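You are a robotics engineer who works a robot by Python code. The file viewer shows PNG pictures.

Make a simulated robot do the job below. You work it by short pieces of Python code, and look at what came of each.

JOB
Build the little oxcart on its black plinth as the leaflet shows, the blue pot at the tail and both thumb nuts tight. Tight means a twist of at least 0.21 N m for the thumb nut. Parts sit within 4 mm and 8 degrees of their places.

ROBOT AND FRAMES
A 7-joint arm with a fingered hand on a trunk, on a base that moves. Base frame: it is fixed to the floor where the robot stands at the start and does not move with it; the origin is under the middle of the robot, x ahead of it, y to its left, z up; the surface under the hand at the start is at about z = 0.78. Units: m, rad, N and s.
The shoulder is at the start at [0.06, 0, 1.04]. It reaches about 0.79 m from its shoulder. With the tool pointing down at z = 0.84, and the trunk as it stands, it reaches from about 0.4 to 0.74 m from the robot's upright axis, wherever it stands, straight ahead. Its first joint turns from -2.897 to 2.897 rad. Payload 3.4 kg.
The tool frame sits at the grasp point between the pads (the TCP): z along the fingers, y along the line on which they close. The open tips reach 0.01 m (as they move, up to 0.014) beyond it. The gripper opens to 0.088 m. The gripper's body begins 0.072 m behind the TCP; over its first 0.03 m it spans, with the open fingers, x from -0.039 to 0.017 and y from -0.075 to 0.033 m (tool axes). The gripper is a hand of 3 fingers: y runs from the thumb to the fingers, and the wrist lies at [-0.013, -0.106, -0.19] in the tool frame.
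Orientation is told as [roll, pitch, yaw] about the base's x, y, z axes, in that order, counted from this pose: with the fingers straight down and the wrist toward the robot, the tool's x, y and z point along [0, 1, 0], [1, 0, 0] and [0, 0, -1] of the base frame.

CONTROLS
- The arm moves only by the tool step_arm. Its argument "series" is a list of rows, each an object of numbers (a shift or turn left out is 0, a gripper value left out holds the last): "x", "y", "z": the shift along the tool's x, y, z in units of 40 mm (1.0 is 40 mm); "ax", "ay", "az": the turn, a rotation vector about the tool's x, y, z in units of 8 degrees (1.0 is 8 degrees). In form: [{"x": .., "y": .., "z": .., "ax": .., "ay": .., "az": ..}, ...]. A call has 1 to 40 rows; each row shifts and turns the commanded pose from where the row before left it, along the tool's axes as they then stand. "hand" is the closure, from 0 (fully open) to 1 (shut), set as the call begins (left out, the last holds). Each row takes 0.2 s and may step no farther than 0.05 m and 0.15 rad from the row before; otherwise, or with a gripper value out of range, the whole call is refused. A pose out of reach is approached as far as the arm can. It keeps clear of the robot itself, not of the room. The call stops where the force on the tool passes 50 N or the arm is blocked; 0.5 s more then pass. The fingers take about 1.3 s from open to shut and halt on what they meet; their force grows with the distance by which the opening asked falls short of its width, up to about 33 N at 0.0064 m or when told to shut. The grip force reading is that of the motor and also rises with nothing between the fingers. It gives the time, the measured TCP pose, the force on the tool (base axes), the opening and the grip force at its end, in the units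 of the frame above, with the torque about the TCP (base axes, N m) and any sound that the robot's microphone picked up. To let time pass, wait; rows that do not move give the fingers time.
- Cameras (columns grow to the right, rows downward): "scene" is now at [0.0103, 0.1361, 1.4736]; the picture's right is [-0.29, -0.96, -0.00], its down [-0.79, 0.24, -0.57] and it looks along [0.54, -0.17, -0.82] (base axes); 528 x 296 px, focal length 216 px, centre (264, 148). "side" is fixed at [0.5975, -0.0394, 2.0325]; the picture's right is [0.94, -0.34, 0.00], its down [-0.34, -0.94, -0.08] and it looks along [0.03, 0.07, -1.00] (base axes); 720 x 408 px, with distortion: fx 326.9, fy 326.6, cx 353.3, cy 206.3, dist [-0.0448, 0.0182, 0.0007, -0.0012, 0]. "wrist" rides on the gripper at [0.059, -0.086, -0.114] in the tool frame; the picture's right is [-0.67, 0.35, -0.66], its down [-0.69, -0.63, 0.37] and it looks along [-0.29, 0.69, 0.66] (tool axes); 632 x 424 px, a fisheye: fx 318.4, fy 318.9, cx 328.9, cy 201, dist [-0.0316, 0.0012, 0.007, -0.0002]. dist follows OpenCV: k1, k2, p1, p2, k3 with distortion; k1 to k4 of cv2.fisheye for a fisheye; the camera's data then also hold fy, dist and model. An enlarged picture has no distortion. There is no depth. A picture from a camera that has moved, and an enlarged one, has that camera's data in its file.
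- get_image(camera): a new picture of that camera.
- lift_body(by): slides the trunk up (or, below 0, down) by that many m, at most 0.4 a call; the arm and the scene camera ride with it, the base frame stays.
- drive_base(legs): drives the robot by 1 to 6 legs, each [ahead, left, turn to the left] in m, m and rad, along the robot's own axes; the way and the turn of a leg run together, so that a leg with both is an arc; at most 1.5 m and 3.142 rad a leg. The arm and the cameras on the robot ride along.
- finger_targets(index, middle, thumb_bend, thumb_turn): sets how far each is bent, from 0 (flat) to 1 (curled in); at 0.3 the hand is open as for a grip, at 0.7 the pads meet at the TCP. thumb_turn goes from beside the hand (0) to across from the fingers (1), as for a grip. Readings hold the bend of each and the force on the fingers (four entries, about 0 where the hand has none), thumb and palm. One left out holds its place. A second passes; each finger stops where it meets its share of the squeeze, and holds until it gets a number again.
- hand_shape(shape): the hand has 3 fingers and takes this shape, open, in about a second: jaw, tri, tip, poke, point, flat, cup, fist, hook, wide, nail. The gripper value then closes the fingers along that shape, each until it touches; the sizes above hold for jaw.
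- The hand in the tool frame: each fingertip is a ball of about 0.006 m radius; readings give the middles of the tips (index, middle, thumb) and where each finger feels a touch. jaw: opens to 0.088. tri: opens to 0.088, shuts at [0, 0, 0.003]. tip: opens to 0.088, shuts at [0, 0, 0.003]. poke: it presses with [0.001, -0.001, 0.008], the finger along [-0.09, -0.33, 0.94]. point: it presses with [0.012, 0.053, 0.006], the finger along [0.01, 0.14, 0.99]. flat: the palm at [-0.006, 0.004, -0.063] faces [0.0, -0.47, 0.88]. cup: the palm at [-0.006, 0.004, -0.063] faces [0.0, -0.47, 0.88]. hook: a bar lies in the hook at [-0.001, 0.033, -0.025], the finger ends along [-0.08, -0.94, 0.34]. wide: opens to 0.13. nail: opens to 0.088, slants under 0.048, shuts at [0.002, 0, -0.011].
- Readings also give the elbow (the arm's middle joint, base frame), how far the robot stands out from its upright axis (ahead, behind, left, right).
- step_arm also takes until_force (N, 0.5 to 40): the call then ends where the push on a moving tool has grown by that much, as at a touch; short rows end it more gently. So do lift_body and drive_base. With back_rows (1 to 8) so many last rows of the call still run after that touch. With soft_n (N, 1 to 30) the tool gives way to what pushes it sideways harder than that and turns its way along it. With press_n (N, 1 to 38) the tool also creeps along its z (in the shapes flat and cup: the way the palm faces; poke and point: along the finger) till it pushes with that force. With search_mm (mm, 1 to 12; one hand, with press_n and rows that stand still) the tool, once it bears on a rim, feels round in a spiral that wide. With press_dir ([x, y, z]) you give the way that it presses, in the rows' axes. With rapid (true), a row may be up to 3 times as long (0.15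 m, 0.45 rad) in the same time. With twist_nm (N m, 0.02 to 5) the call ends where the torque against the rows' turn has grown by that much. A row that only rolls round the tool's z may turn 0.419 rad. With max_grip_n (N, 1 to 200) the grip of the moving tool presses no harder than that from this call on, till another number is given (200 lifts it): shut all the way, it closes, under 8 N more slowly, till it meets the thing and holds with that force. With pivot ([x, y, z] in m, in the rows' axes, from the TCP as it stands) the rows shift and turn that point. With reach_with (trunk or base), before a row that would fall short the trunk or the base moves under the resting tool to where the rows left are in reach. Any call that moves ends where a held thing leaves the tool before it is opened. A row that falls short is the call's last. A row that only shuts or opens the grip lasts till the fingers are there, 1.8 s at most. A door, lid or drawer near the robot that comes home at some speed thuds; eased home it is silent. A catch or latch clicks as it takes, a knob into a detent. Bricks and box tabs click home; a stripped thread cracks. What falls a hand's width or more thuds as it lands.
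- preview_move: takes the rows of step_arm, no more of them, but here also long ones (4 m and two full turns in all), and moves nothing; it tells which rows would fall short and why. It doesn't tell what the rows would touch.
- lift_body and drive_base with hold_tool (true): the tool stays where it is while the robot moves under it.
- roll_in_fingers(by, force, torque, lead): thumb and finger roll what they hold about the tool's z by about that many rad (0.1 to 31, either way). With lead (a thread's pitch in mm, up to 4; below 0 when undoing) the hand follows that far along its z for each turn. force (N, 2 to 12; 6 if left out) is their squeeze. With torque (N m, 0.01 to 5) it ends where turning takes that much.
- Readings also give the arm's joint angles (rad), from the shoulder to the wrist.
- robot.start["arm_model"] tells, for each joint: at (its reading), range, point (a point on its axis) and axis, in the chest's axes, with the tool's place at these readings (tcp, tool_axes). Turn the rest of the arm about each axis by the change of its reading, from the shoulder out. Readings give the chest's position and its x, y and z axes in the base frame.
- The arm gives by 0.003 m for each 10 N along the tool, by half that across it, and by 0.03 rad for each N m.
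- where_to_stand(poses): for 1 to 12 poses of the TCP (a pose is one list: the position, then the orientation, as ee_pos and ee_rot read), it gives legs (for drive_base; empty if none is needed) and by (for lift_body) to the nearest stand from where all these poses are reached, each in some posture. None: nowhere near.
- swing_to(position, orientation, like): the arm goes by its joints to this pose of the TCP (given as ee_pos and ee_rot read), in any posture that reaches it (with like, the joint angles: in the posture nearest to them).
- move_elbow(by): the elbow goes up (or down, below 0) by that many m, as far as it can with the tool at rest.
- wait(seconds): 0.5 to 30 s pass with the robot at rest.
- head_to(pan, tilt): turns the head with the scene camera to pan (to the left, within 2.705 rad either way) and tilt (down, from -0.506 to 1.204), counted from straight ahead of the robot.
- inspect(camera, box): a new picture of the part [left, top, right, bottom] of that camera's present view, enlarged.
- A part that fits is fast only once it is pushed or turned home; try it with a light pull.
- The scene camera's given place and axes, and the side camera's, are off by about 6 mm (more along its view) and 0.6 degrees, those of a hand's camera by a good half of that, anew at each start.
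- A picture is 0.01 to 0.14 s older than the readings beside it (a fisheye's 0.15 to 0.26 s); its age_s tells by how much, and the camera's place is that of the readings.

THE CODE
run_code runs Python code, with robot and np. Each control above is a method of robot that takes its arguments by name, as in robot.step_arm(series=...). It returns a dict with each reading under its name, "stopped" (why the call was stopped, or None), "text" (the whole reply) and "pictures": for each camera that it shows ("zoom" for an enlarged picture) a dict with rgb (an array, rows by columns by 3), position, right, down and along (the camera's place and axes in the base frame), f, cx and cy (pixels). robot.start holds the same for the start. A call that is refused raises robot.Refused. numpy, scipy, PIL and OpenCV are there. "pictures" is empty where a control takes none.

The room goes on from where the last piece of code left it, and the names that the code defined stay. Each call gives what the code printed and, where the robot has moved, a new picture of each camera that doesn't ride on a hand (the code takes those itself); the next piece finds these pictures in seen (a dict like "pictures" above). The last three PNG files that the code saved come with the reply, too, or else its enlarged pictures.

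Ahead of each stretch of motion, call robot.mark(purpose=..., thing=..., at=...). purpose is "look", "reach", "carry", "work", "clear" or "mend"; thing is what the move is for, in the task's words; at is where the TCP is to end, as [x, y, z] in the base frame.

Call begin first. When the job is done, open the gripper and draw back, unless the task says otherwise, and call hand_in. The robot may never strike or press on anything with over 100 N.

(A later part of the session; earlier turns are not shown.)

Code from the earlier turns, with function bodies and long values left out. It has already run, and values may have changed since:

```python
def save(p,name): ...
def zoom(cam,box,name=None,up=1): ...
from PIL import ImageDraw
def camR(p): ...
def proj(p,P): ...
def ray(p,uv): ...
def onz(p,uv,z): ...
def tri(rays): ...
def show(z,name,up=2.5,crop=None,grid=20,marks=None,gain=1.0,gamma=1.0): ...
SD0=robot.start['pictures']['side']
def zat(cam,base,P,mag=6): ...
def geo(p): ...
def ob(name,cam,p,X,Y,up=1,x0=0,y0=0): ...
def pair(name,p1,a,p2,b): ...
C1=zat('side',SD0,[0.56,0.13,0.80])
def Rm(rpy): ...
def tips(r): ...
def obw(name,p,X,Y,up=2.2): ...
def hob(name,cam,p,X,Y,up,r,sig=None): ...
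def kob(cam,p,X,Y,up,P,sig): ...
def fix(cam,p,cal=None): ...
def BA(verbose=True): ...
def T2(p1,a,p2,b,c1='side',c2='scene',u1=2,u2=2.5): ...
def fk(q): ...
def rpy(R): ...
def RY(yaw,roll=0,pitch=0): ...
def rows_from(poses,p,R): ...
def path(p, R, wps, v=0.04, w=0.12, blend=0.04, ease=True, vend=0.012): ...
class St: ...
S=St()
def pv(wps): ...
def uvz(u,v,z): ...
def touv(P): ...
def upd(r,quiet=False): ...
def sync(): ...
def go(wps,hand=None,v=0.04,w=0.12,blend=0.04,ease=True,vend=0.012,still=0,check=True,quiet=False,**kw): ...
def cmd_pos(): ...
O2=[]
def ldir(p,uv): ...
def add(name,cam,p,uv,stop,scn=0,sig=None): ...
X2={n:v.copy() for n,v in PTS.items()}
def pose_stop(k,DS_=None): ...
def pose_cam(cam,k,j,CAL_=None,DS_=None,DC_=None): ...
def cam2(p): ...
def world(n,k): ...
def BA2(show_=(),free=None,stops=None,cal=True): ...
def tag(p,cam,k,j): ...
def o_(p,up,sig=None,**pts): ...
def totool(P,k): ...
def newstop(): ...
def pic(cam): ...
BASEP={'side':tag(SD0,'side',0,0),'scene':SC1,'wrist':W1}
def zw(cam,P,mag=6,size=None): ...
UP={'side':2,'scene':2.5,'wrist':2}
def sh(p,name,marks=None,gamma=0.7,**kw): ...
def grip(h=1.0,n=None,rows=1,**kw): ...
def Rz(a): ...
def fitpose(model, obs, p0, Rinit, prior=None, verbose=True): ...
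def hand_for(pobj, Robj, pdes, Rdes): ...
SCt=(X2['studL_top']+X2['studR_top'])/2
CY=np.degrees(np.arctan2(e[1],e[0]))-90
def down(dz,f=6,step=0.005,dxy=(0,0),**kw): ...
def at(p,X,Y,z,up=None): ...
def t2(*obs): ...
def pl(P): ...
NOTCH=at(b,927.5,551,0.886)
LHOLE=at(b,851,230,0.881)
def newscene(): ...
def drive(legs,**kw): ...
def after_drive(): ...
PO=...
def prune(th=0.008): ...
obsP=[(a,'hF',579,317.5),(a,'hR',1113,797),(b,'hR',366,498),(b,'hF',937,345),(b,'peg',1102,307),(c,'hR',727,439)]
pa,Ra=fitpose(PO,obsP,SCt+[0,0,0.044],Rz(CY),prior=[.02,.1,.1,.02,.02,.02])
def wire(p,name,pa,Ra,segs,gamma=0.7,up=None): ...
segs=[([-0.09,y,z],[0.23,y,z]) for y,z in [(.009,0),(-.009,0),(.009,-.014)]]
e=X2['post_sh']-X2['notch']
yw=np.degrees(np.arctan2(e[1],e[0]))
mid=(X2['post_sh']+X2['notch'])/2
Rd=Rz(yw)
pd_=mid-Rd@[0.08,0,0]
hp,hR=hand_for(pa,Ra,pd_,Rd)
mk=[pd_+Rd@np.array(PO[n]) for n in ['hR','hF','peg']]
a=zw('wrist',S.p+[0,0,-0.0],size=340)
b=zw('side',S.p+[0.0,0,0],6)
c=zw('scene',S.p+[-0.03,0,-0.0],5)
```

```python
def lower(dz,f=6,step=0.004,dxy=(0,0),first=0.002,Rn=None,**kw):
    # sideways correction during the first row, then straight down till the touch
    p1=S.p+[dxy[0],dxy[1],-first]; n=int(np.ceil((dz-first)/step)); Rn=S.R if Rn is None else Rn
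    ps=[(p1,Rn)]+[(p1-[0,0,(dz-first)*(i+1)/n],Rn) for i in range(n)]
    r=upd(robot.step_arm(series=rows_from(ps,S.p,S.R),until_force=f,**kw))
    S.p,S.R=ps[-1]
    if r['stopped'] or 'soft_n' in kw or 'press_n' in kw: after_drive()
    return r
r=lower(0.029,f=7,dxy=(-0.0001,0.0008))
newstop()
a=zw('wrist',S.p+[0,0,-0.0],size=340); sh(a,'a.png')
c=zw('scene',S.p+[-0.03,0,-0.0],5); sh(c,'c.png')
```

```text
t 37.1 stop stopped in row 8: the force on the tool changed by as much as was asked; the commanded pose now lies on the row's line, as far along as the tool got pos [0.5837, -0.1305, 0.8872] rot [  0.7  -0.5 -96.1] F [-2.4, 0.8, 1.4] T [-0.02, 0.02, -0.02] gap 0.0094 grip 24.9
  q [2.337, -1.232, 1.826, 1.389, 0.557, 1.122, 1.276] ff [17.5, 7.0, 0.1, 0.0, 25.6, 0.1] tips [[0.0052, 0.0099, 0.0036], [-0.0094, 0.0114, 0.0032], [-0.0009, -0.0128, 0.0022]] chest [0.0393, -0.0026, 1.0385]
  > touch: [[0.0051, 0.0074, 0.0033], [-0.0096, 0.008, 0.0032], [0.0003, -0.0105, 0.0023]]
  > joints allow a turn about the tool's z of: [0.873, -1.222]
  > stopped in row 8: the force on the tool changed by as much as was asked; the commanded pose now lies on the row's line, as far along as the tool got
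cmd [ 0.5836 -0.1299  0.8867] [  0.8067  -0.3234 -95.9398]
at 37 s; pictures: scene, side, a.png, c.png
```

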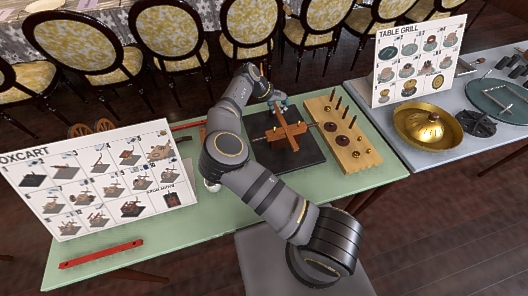

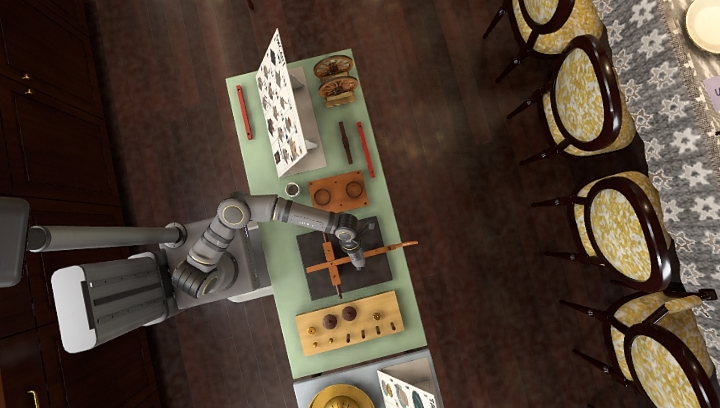

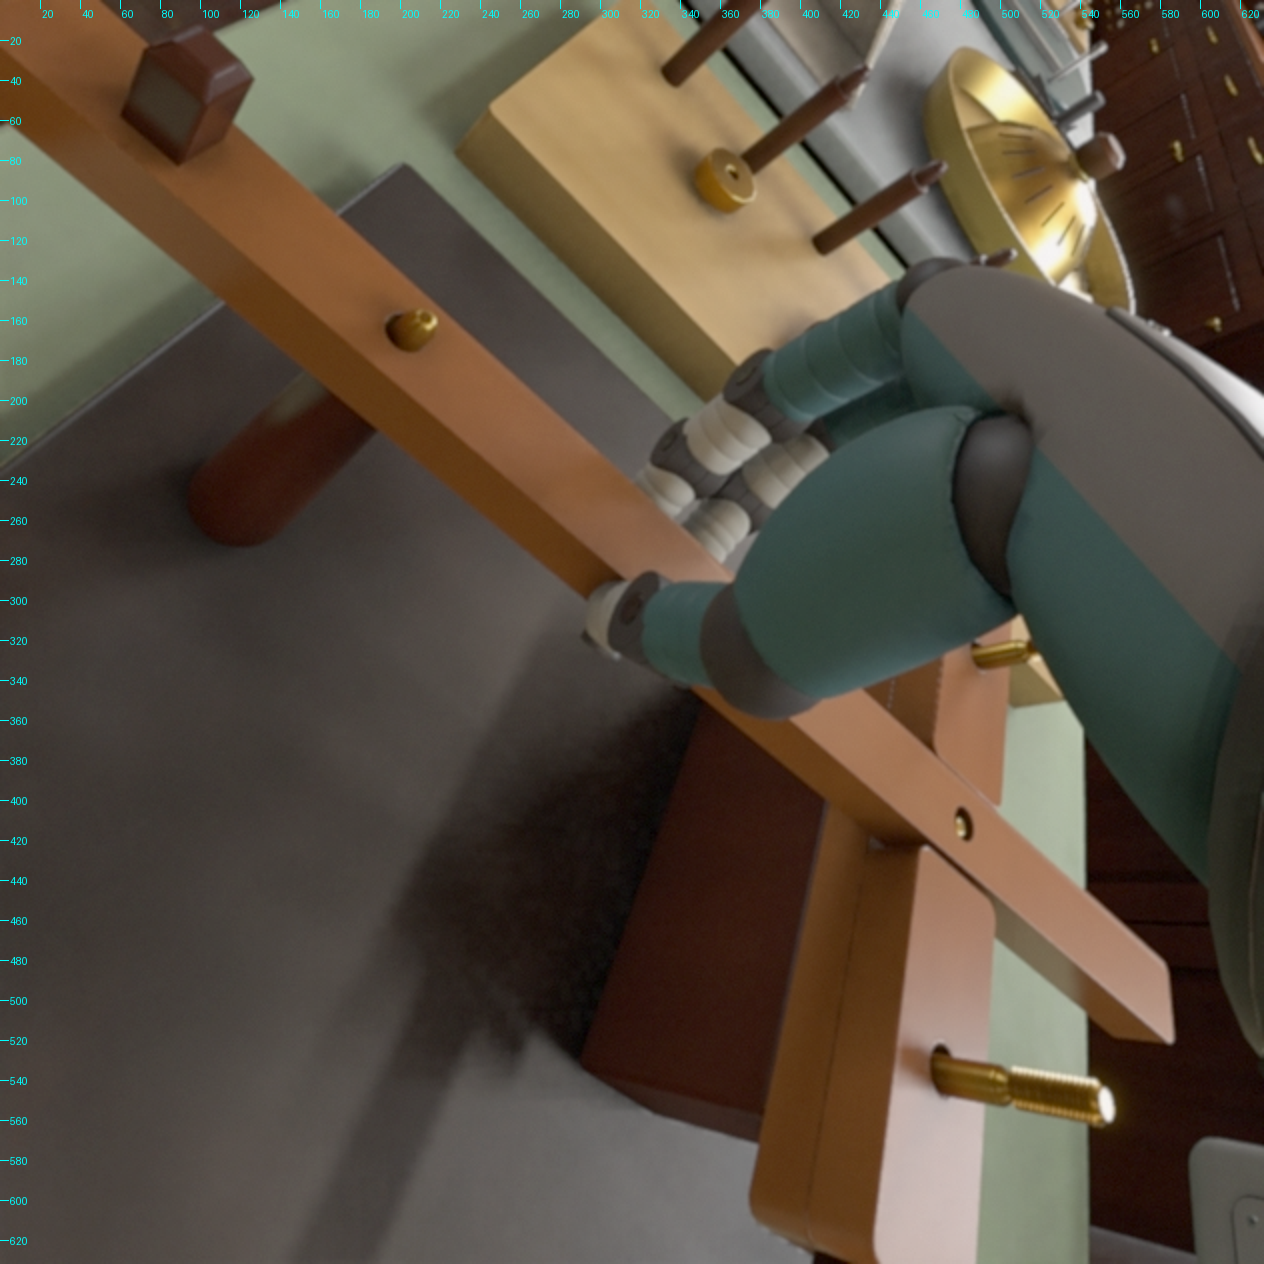

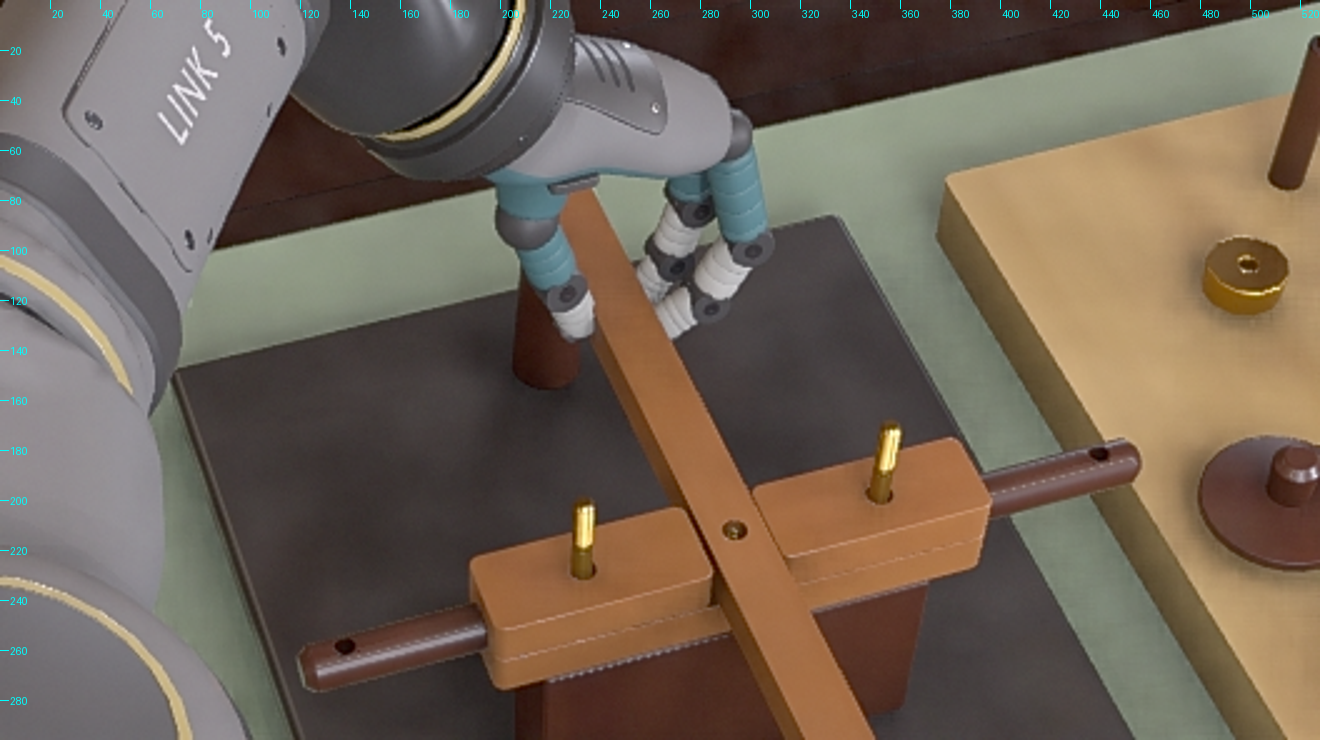

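```python
def go(wps,hand=None,v=0.04,w=0.12,blend=0.04,ease=True,vend=0.012,still=0,pre=0,check=True,quiet=False,**kw):
    ps=path(S.p,S.R,[(np.array(a,float),b) for a,b in wps],v,w,blend,ease,vend)
    rows=[dict(x=0.)]*pre+rows_from(ps,S.p,S.R)+[dict(x=0.)]*still
    assert len(rows)<=40,len(rows)
    if check:
        t=robot.preview_move(series=rows)['text']
        if 'every row is in reach' not in t: raise RuntimeError(t)
    if hand is not None: kw['hand']=float(hand)
    r=upd(robot.step_arm(series=rows,**kw),quiet)
    S.p,S.R=ps[-1]
    if r['stopped'] or any(k in kw for k in('press_n','soft_n')): after_drive()
    return r
class _D(dict):
    def get(s,k,dflt=None): return dict.get(s,k,[.004]*3+[.0008]*3)
STSIG=_D()
bn=['bed_NL','bed_NR','bed_FL','bed_FR','bed_hL','bed_hR']
BC=np.mean([X2[n] for n in bn],0); e=X2['bed_FL']+X2['bed_FR']-X2['bed_NL']-X2['bed_NR']; BY=np.degrees(np.arctan2(e[1],e[0])); print(BC,BY)
for n in bn+['ringN','ringF']: print(n,(X2[n]-BC)@Rz(BY))
for uv in [(556,467),(543,467),(731,467),(744,467)]: print((at(C1,*uv,0.8028)-BC)@Rz(BY))
Rg=RY(BY); g=np.r_[BC[:2],0.8035]
robot.mark(purpose='clear',thing='pole',at=[S.p[0],S.p[1],0.93])
r=go([(S.p+[0,0,0.04],None)],hand=0.0,pre=2,v=0.02,ease=False)
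robot.mark(purpose='reach',thing='bed',at=g.tolist())
r=go([([0.585,-0.03,0.94],RY(-45)),(g+[0,0,0.085],Rg),(g+[0,0,0.025],Rg)],v=0.035,blend=0.03,vend=0.01)
newstop()
a=zw('wrist',g,size=300); sh(a,'a.png',marks=[X2[n] for n in bn])
b=zw('side',g+[-0.03,0.04,0.1],5); sh(b,'b.png',marks=[X2[n] for n in bn]+[world('T_screw1',S.k),world('T_screw2',S.k)])
```

```text
[0.5886 0.1133 0.7935] -6.356454051566508
bed_NL [-0.092  0.06  -0.   ]
bed_NR [-0.0919 -0.06   -0.    ]
bed_FL [ 0.0919  0.06   -0.    ]
bed_FR [ 0.092 -0.06   0.   ]
bed_hL [0.     0.0449 0.    ]
bed_hR [ 0.     -0.0449 -0.    ]
ringN [-0.0618 -0.0003  0.0091]
ringF [ 0.062  -0.0001  0.0091]
[-0.0886  0.0061  0.0093]
[-0.0926  0.0071  0.0093]
[-0.0349 -0.0066  0.0093]
[-0.0309 -0.0075  0.0093]
t 43.4 stop None pos [0.5831, -0.1302, 0.9261] rot [  0.7  -0.5 -96. ] F [-0.2, 0.4, -0.5] T [0.01, 0.01, -0.05] gap 0.082 grip 0.1
  q [2.33, -1.173, 1.773, 1.367, 0.527, 1.189, 1.243] ff [0.1, 0.0, 0.0, 0.0, 0.0, 0.1] tips [[0.0054, 0.0491, 0.002], [-0.0096, 0.0503, 0.0027], [-0.0007, -0.0501, 0.0006]] chest [0.0397, -0.0028, 1.0385]
  > joints allow a turn about the tool's z of: [0.873, -1.396]
t 47.3 stop None pos [0.5889, 0.1143, 0.8272] rot [-0.1  0.  -6.4] F [0.5, 0.3, 0.2] T [0.04, 0.0, 0.0] gap 0.082 grip 0.2
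  q [2.203, -0.719, 2.501, 1.836, 0.606, 0.141, -0.016] ff [0.1, 0.1, 0.1, 0.1, 0.1, 0.0] tips [[0.0054, 0.0491, 0.002], [-0.0096, 0.0503, 0.0027], [-0.0007, -0.0501, 0.0006]] chest [0.0395, -0.0026, 1.0385]
  > joints allow a turn about the tool's z of: [1.92, 0.0]
at 47 s; pictures: scene, side, a.png, b.png
```

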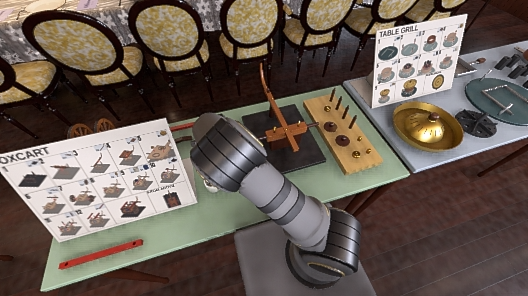

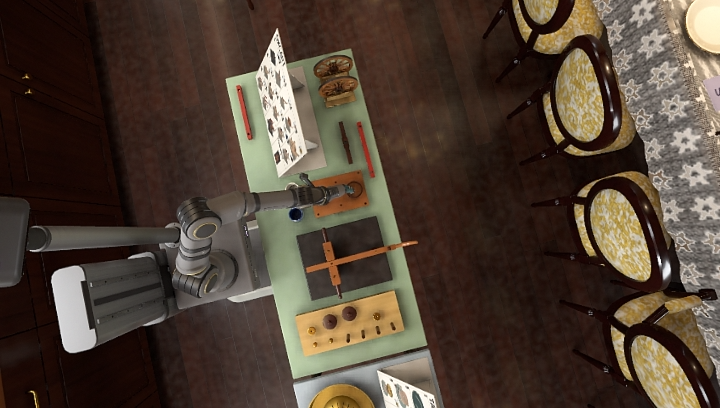

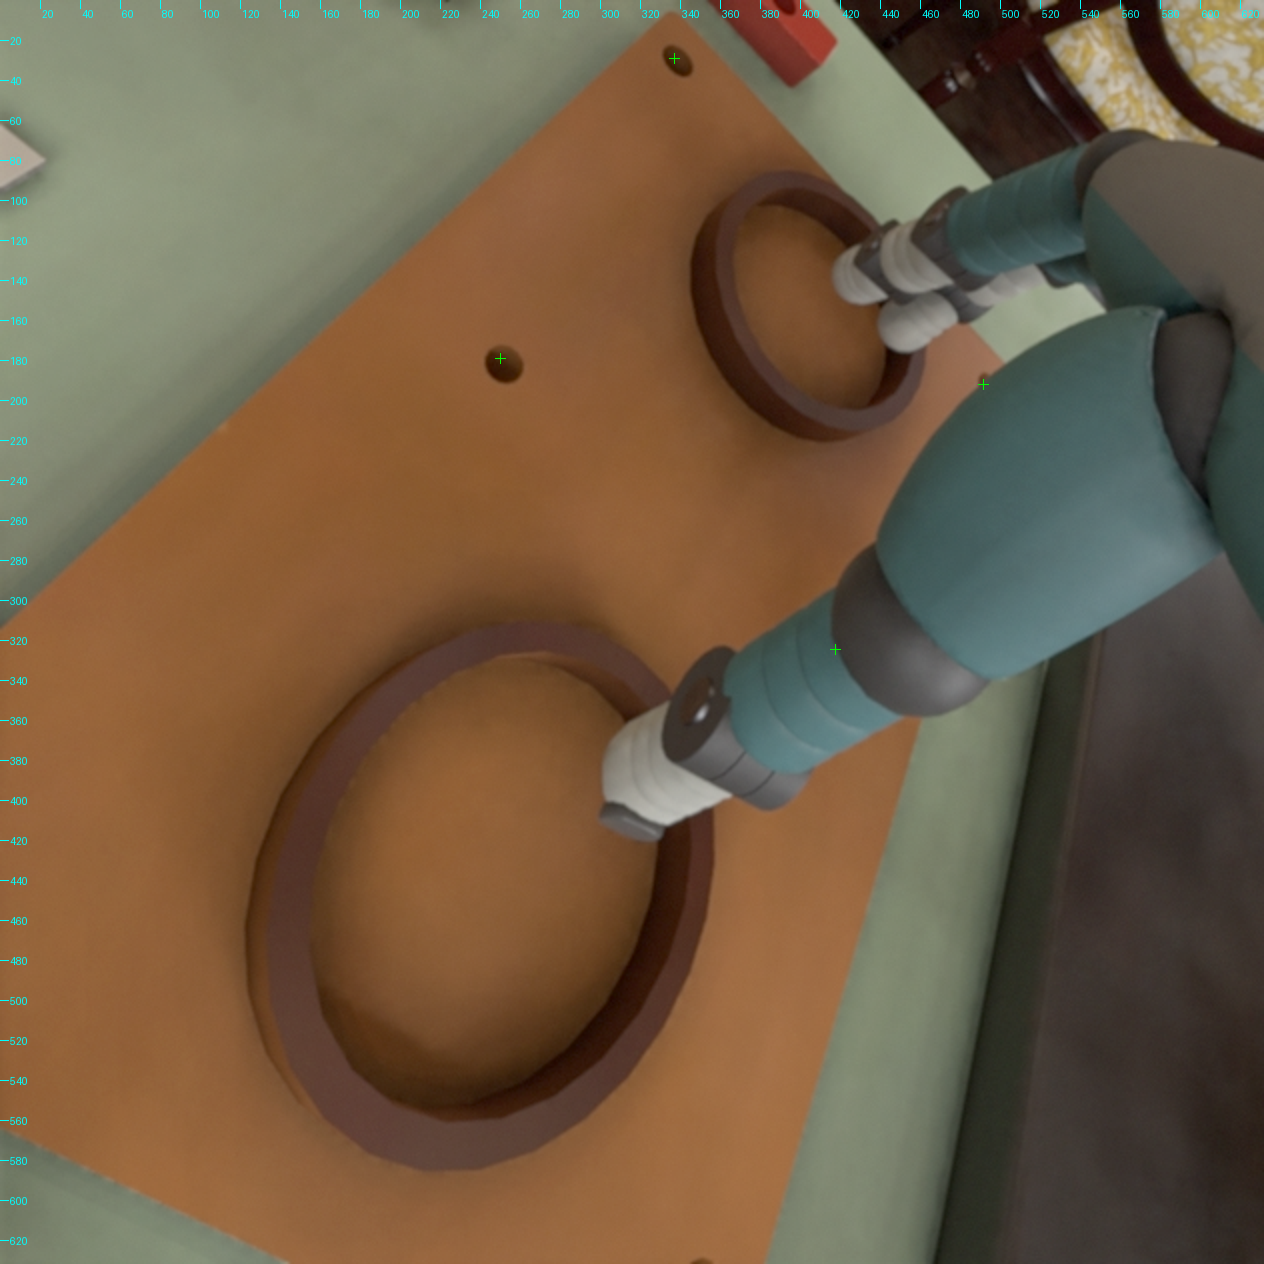

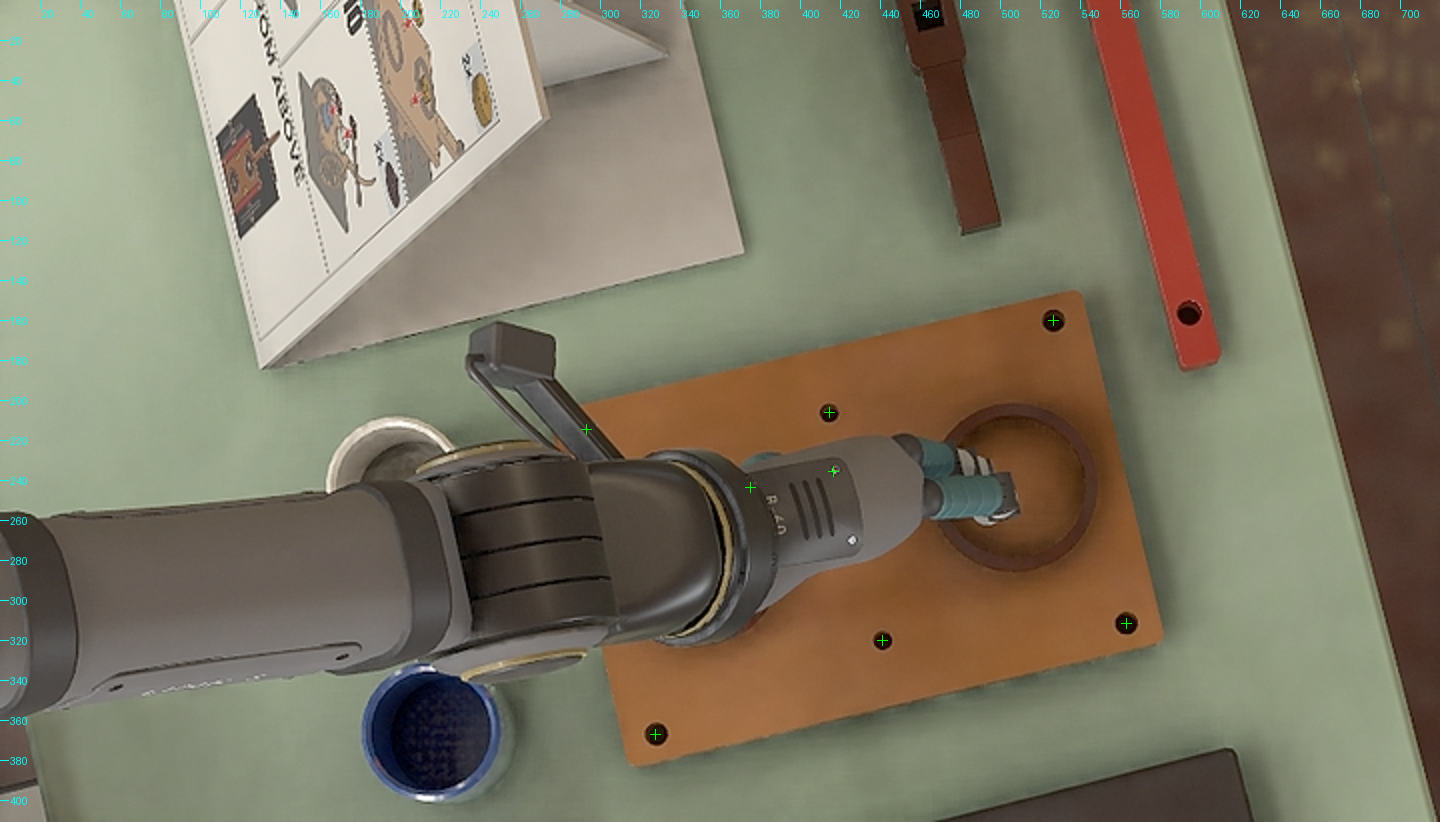

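```python
o_(a,2,0.0002,bed_hL=(504,364),bed_FL=(677.5,61)); o_(b,2,T_screw1=(833,471))
Rg=Rz(BY+1.4)@RY(0,0,-1.0); g=np.r_[BC[:2],0.8035]+Rg@[0.001,0,0]
dxy=(g-S.p)[:2]
r=lower(0.030,f=4,step=0.004,dxy=dxy,first=0.008,Rn=Rg)
r=grip(1.0,28,press_n=4,rows=1)
after_drive(); newstop()
a=zw('wrist',g,size=260); sh(a,'a.png',marks=[X2[n] for n in bn])
```

```text
t 49.6 stop stopped in row 7: the force on the tool changed by as much as was asked; the commanded pose now lies on the row's line, as far along as the tool got pos [0.5885, 0.1147, 0.8013] rot [-0.3 -1.3 -5.4] F [-1.1, -0.3, 2.6] T [-0.07, -0.11, -0.06] gap 0.0816 grip 0.1
  q [2.255, -0.763, 2.578, 1.843, 0.819, 0.045, -0.241] ff [0.0, 2.3, 0.0, 0.0, 0.3, 0.1] tips [[0.0054, 0.0491, 0.002], [-0.0096, 0.0503, 0.0027], [-0.0007, -0.0501, 0.0006]] chest [0.0392, -0.0026, 1.0385]
  > touch: [-, [-0.0071, 0.0526, 0.0094], -]
  > joints allow a turn about the tool's z of: [1.92, 0.0]
  > stopped in row 7: the force on the tool changed by as much as was asked; the commanded pose now lies on the row's line, as far along as the tool got
cmd [0.5883 0.1149 0.8021] [-0.0097 -1.0049 -5.0193]
t 53.4 stop None pos [0.5883, 0.116, 0.804] rot [-0.1 -0.7 -4.9] F [-0.9, -0.8, 6.2] T [0.02, 0.26, -0.01] gap 0.0642 grip 20.0
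  q [2.248, -0.766, 2.564, 1.838, 0.977, 0.07, -0.398] ff [0.9, 1.8, 0.1, 0.0, 6.9, 0.0] tips [[0.0055, 0.0413, 0.0032], [-0.0092, 0.0411, 0.0023], [0.0, -0.0382, 0.002]] chest [0.0388, -0.0027, 1.0386]
  > touch: [[0.008, 0.0368, 0.0017], [-0.0073, 0.0387, 0.0069], [0.0016, -0.0418, 0.0078]]
  > joints allow a turn about the tool's z of: [1.92, 0.0]
cmd [0.5882 0.1148 0.8005] [-0.0096 -1.0055 -5.0194]
at 53 s; pictures: scene, side, a.png
```

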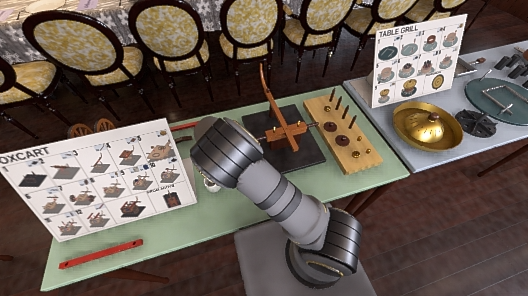

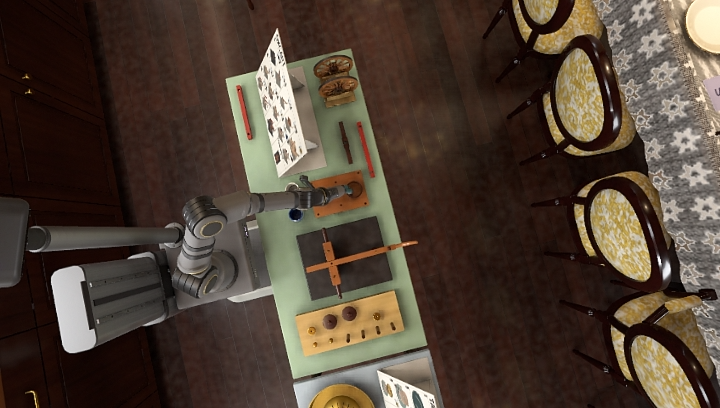

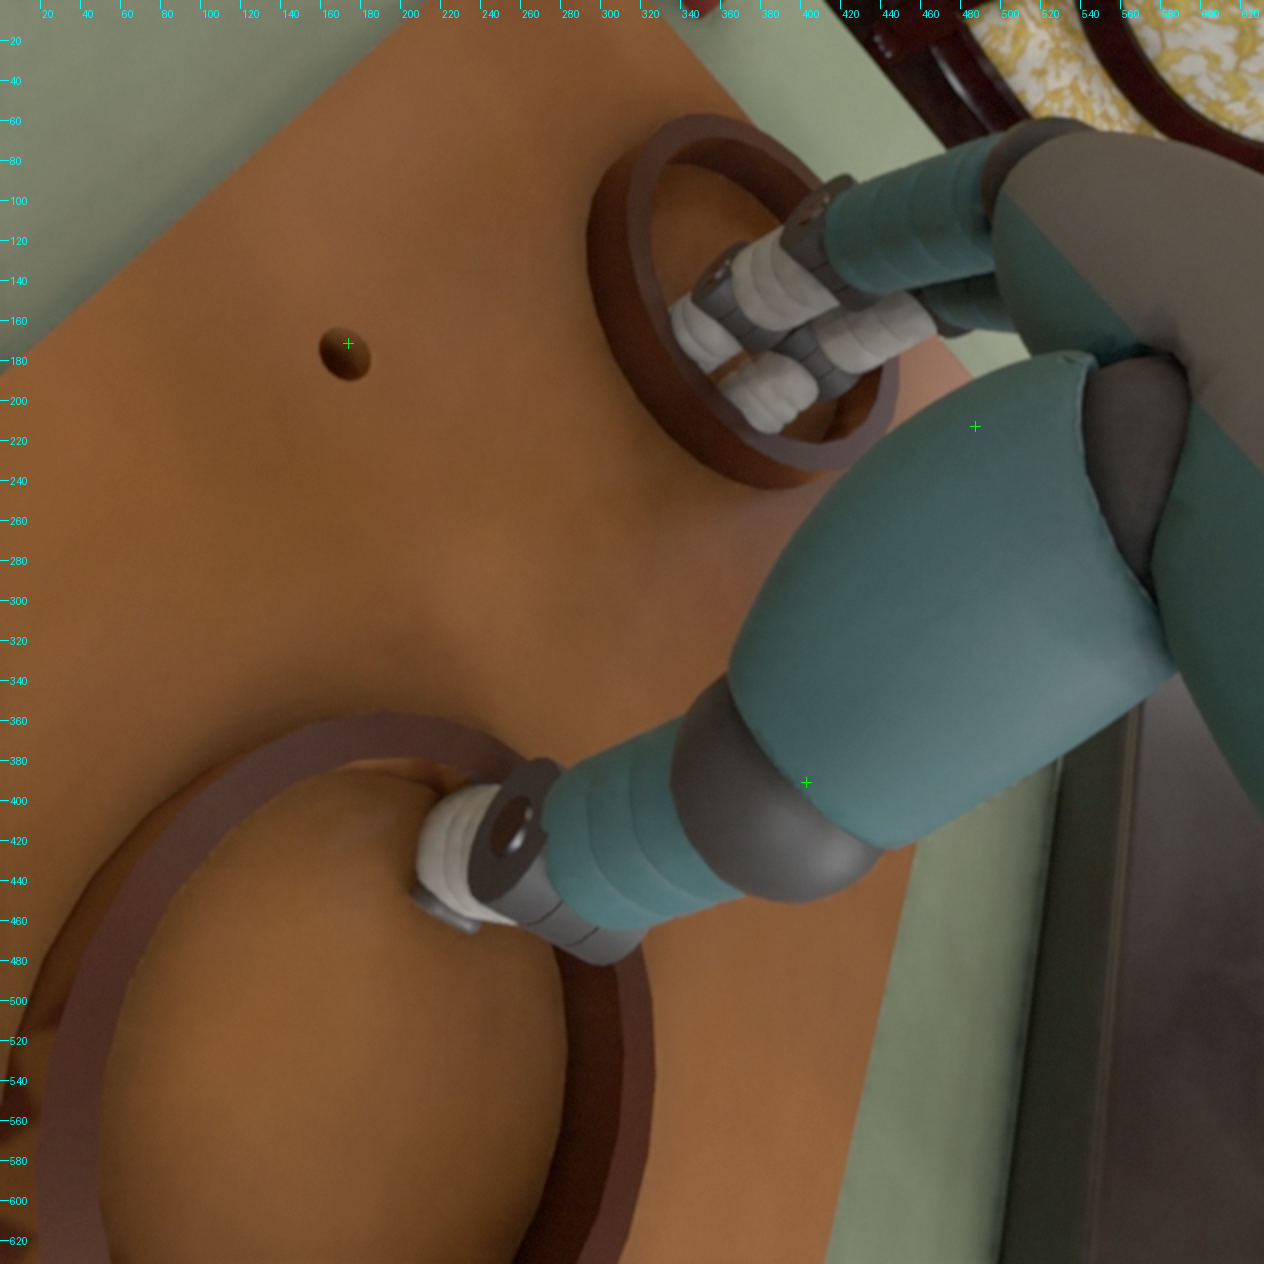

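```python
r=go([(S.p+[0,0,0.002],None)],ease=False,still=3,hand=1.0)
```

```text
t 54.4 stop None pos [0.5884, 0.1161, 0.8044] rot [-0.1 -0.7 -5. ] F [-0.3, -0.6, 2.5] T [0.02, 0.04, -0.06] gap 0.0589 grip 28.1
  q [2.239, -0.768, 2.553, 1.84, 0.979, 0.075, -0.394] ff [17.5, 10.4, 0.0, 0.1, 28.0, 0.0] tips [[0.005, 0.0393, 0.0038], [-0.0089, 0.0397, 0.0026], [0.0002, -0.036, 0.003]] chest [0.0393, -0.0027, 1.0385]
  > mean force: [0.09, -0.64, 2.15]
  > touch: [[0.0044, 0.0357, 0.0022], [-0.0099, 0.0367, 0.0042], [-0.0005, -0.0329, 0.0031]]
  > joints allow a turn about the tool's z of: [1.92, 0.0]
at 54 s; pictures: scene, side
```

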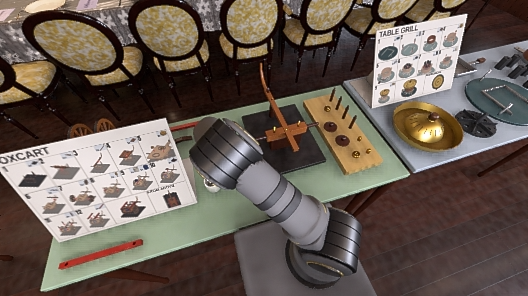

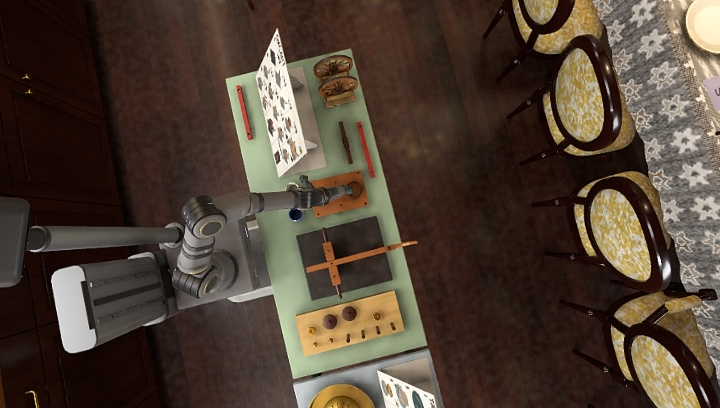

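```python
robot.mark(purpose='carry',thing='bed',at=[SCt[0],SCt[1],0.913])
r=go([(S.p+[0,0,0.022],None)],v=0.008,vend=0.004,still=1)
newstop()
a=zw('wrist',S.p,size=300); sh(a,'a.png',marks=[X2[n]+[0,0,0.02] for n in bn])
b=zw('side',S.p+[-0.03,0.04,0.1],5); sh(b,'b.png',marks=[X2[n]+[0,0,0.02] for n in bn]+[world('T_screw1',S.k),world('T_screw2',S.k)])
```

```text
t 55.7 stop None pos [0.5872, 0.1163, 0.8249] rot [-0.1 -0.7 -4.9] F [-0.6, -0.1, -1.9] T [0.02, 0.02, 0.0] gap 0.0592 grip 27.8
  q [2.15, -0.742, 2.443, 1.854, 0.96, 0.141, -0.354] ff [17.4, 9.7, 0.0, 0.1, 26.7, 0.0] tips [[0.005, 0.0393, 0.0038], [-0.0089, 0.0397, 0.0026], [0.0002, -0.036, 0.003]] chest [0.0397, -0.0025, 1.0385]
  > touch: [[0.0049, 0.0365, 0.0032], [-0.0094, 0.0362, 0.0029], [0.0, -0.0333, 0.0032]]
  > joints allow a turn about the tool's z of: [1.92, 0.0]
at 56 s; pictures: scene, side, a.png, b.png
```

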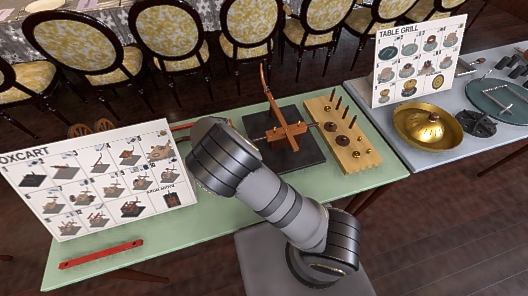

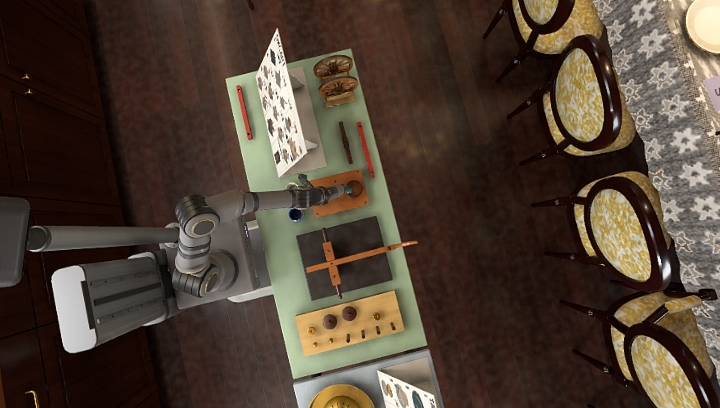

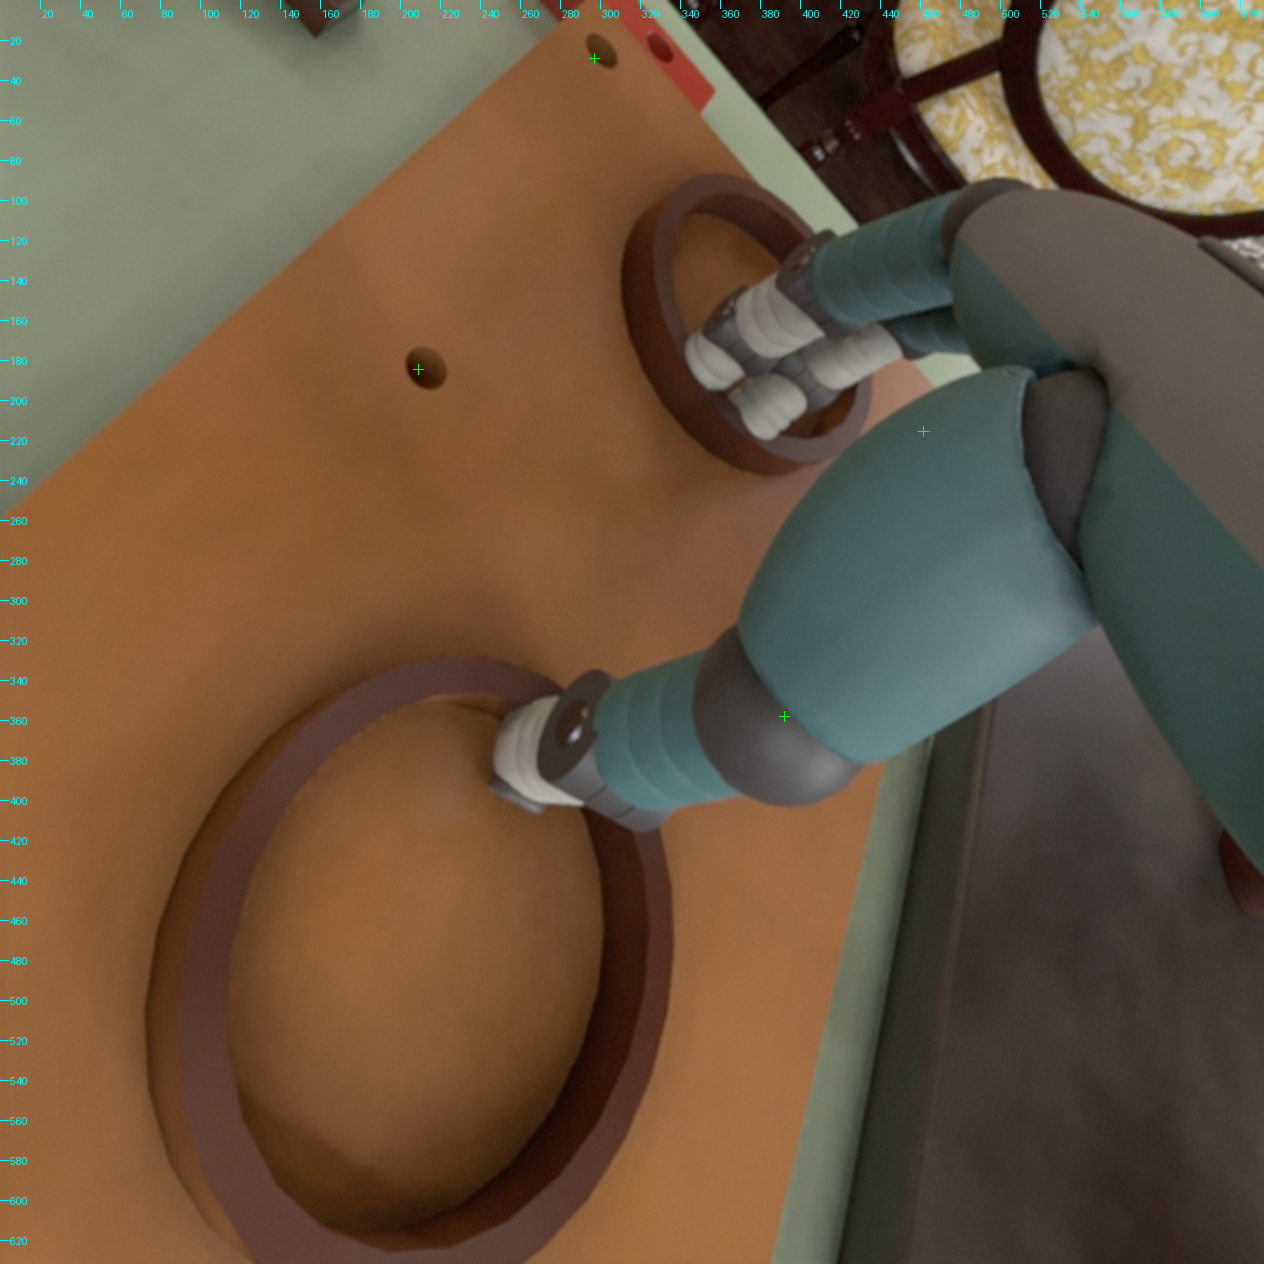

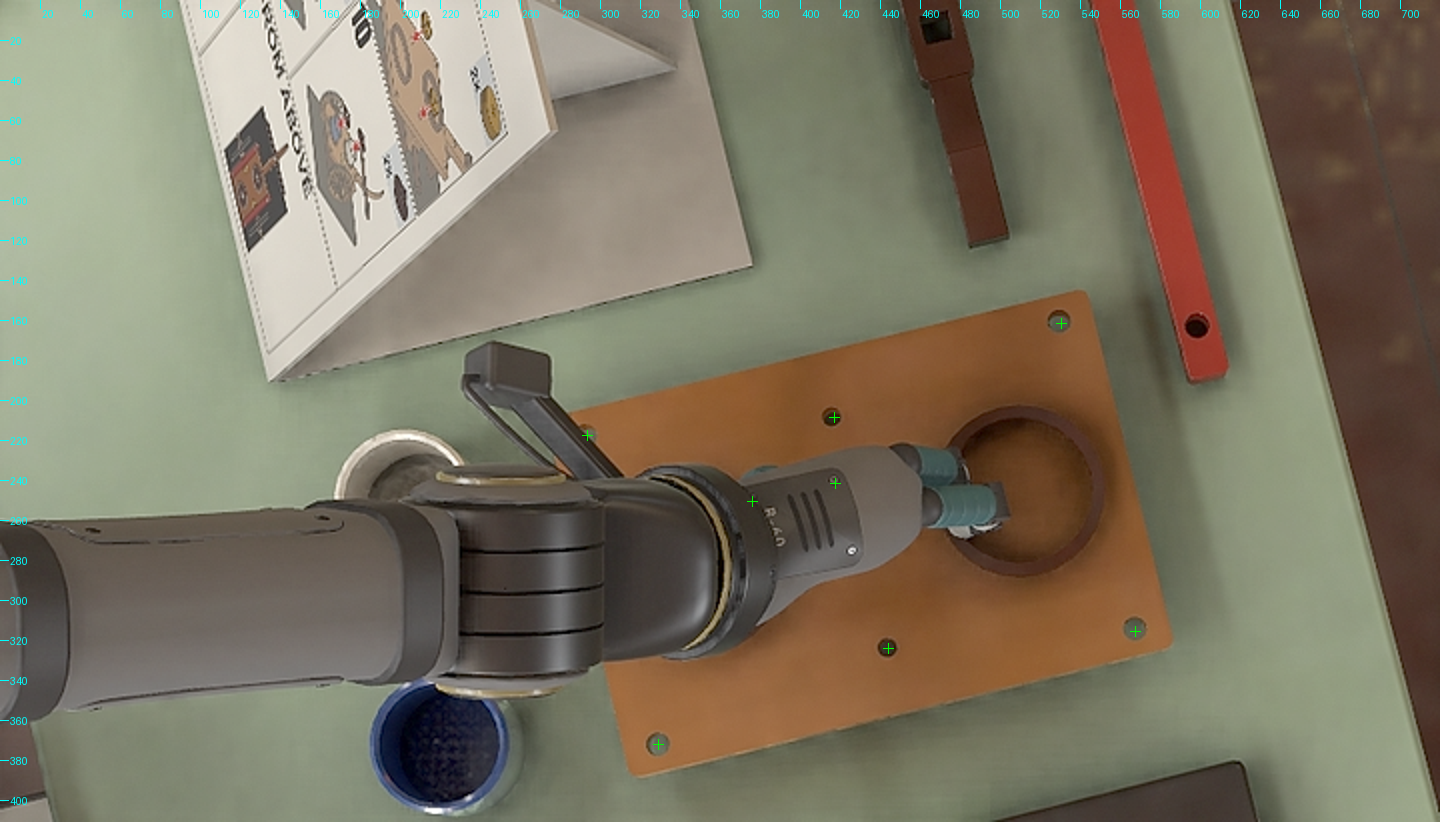

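```python
SCt=(X2['studL_top']+X2['studR_top'])/2; e=X2['studL_top']-X2['studR_top']; CY=np.degrees(np.arctan2(e[1],e[0]))-90; print(SCt,CY)
pb=BC+[-0.0005,0.0005,0.0205]
hp,hR=hand_for(pb,Rz(BY),[SCt[0],SCt[1],0.941],Rz(CY))
r=go([([0.58,0.095,0.93],None),([0.53,-0.01,0.975],hR),(hp+[0,0,0.02],hR),(hp,hR)],v=0.028,blend=0.035,vend=0.007,still=1)
newstop()
BED=dict(NL=[-.092,.06,0],NR=[-.092,-.06,0],FL=[.092,.06,0],FR=[.092,-.06,0],hL=[0,.045,0],hR=[0,-.045,0])
mk=[np.array([SCt[0],SCt[1],0.941])+Rz(CY)@np.array(m) for m in BED.values()]
a=zw('wrist',S.p,size=330); sh(a,'a.png',marks=mk)
b=zw('side',S.p,6); sh(b,'b.png',marks=mk+[world('T_screw1',S.k),world('T_screw2',S.k),X2['post_top']])
c=zw('scene',S.p,5); sh(c,'c.png',marks=mk)
```

```text
[ 0.486  -0.1194  0.919 ] -5.3722403733889905
t 59.3 stop None pos [0.4864, -0.119, 0.9538] rot [ 0.  -0.9 -4. ] F [0.5, 1.6, -3.1] T [0.01, -0.01, -0.02] gap 0.0529 grip 27.8
  q [1.37, -0.021, 1.073, 2.22, 0.641, 0.361, -0.857] ff [18.1, 10.6, 0.0, 0.1, 27.8, 0.0] tips [[0.005, 0.0393, 0.0038], [-0.0089, 0.0397, 0.0026], [-0.0007, -0.0359, 0.0023]] chest [0.0383, -0.0036, 1.0375]
  > touch: [[0.0056, 0.0355, 0.003], [-0.0099, 0.0362, 0.0028], [-0.0009, -0.0326, 0.0022]]
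  > joints allow a turn about the tool's z of: [3.491, -3.316]
at 59 s; pictures: scene, side, a.png, b.png, c.png
```

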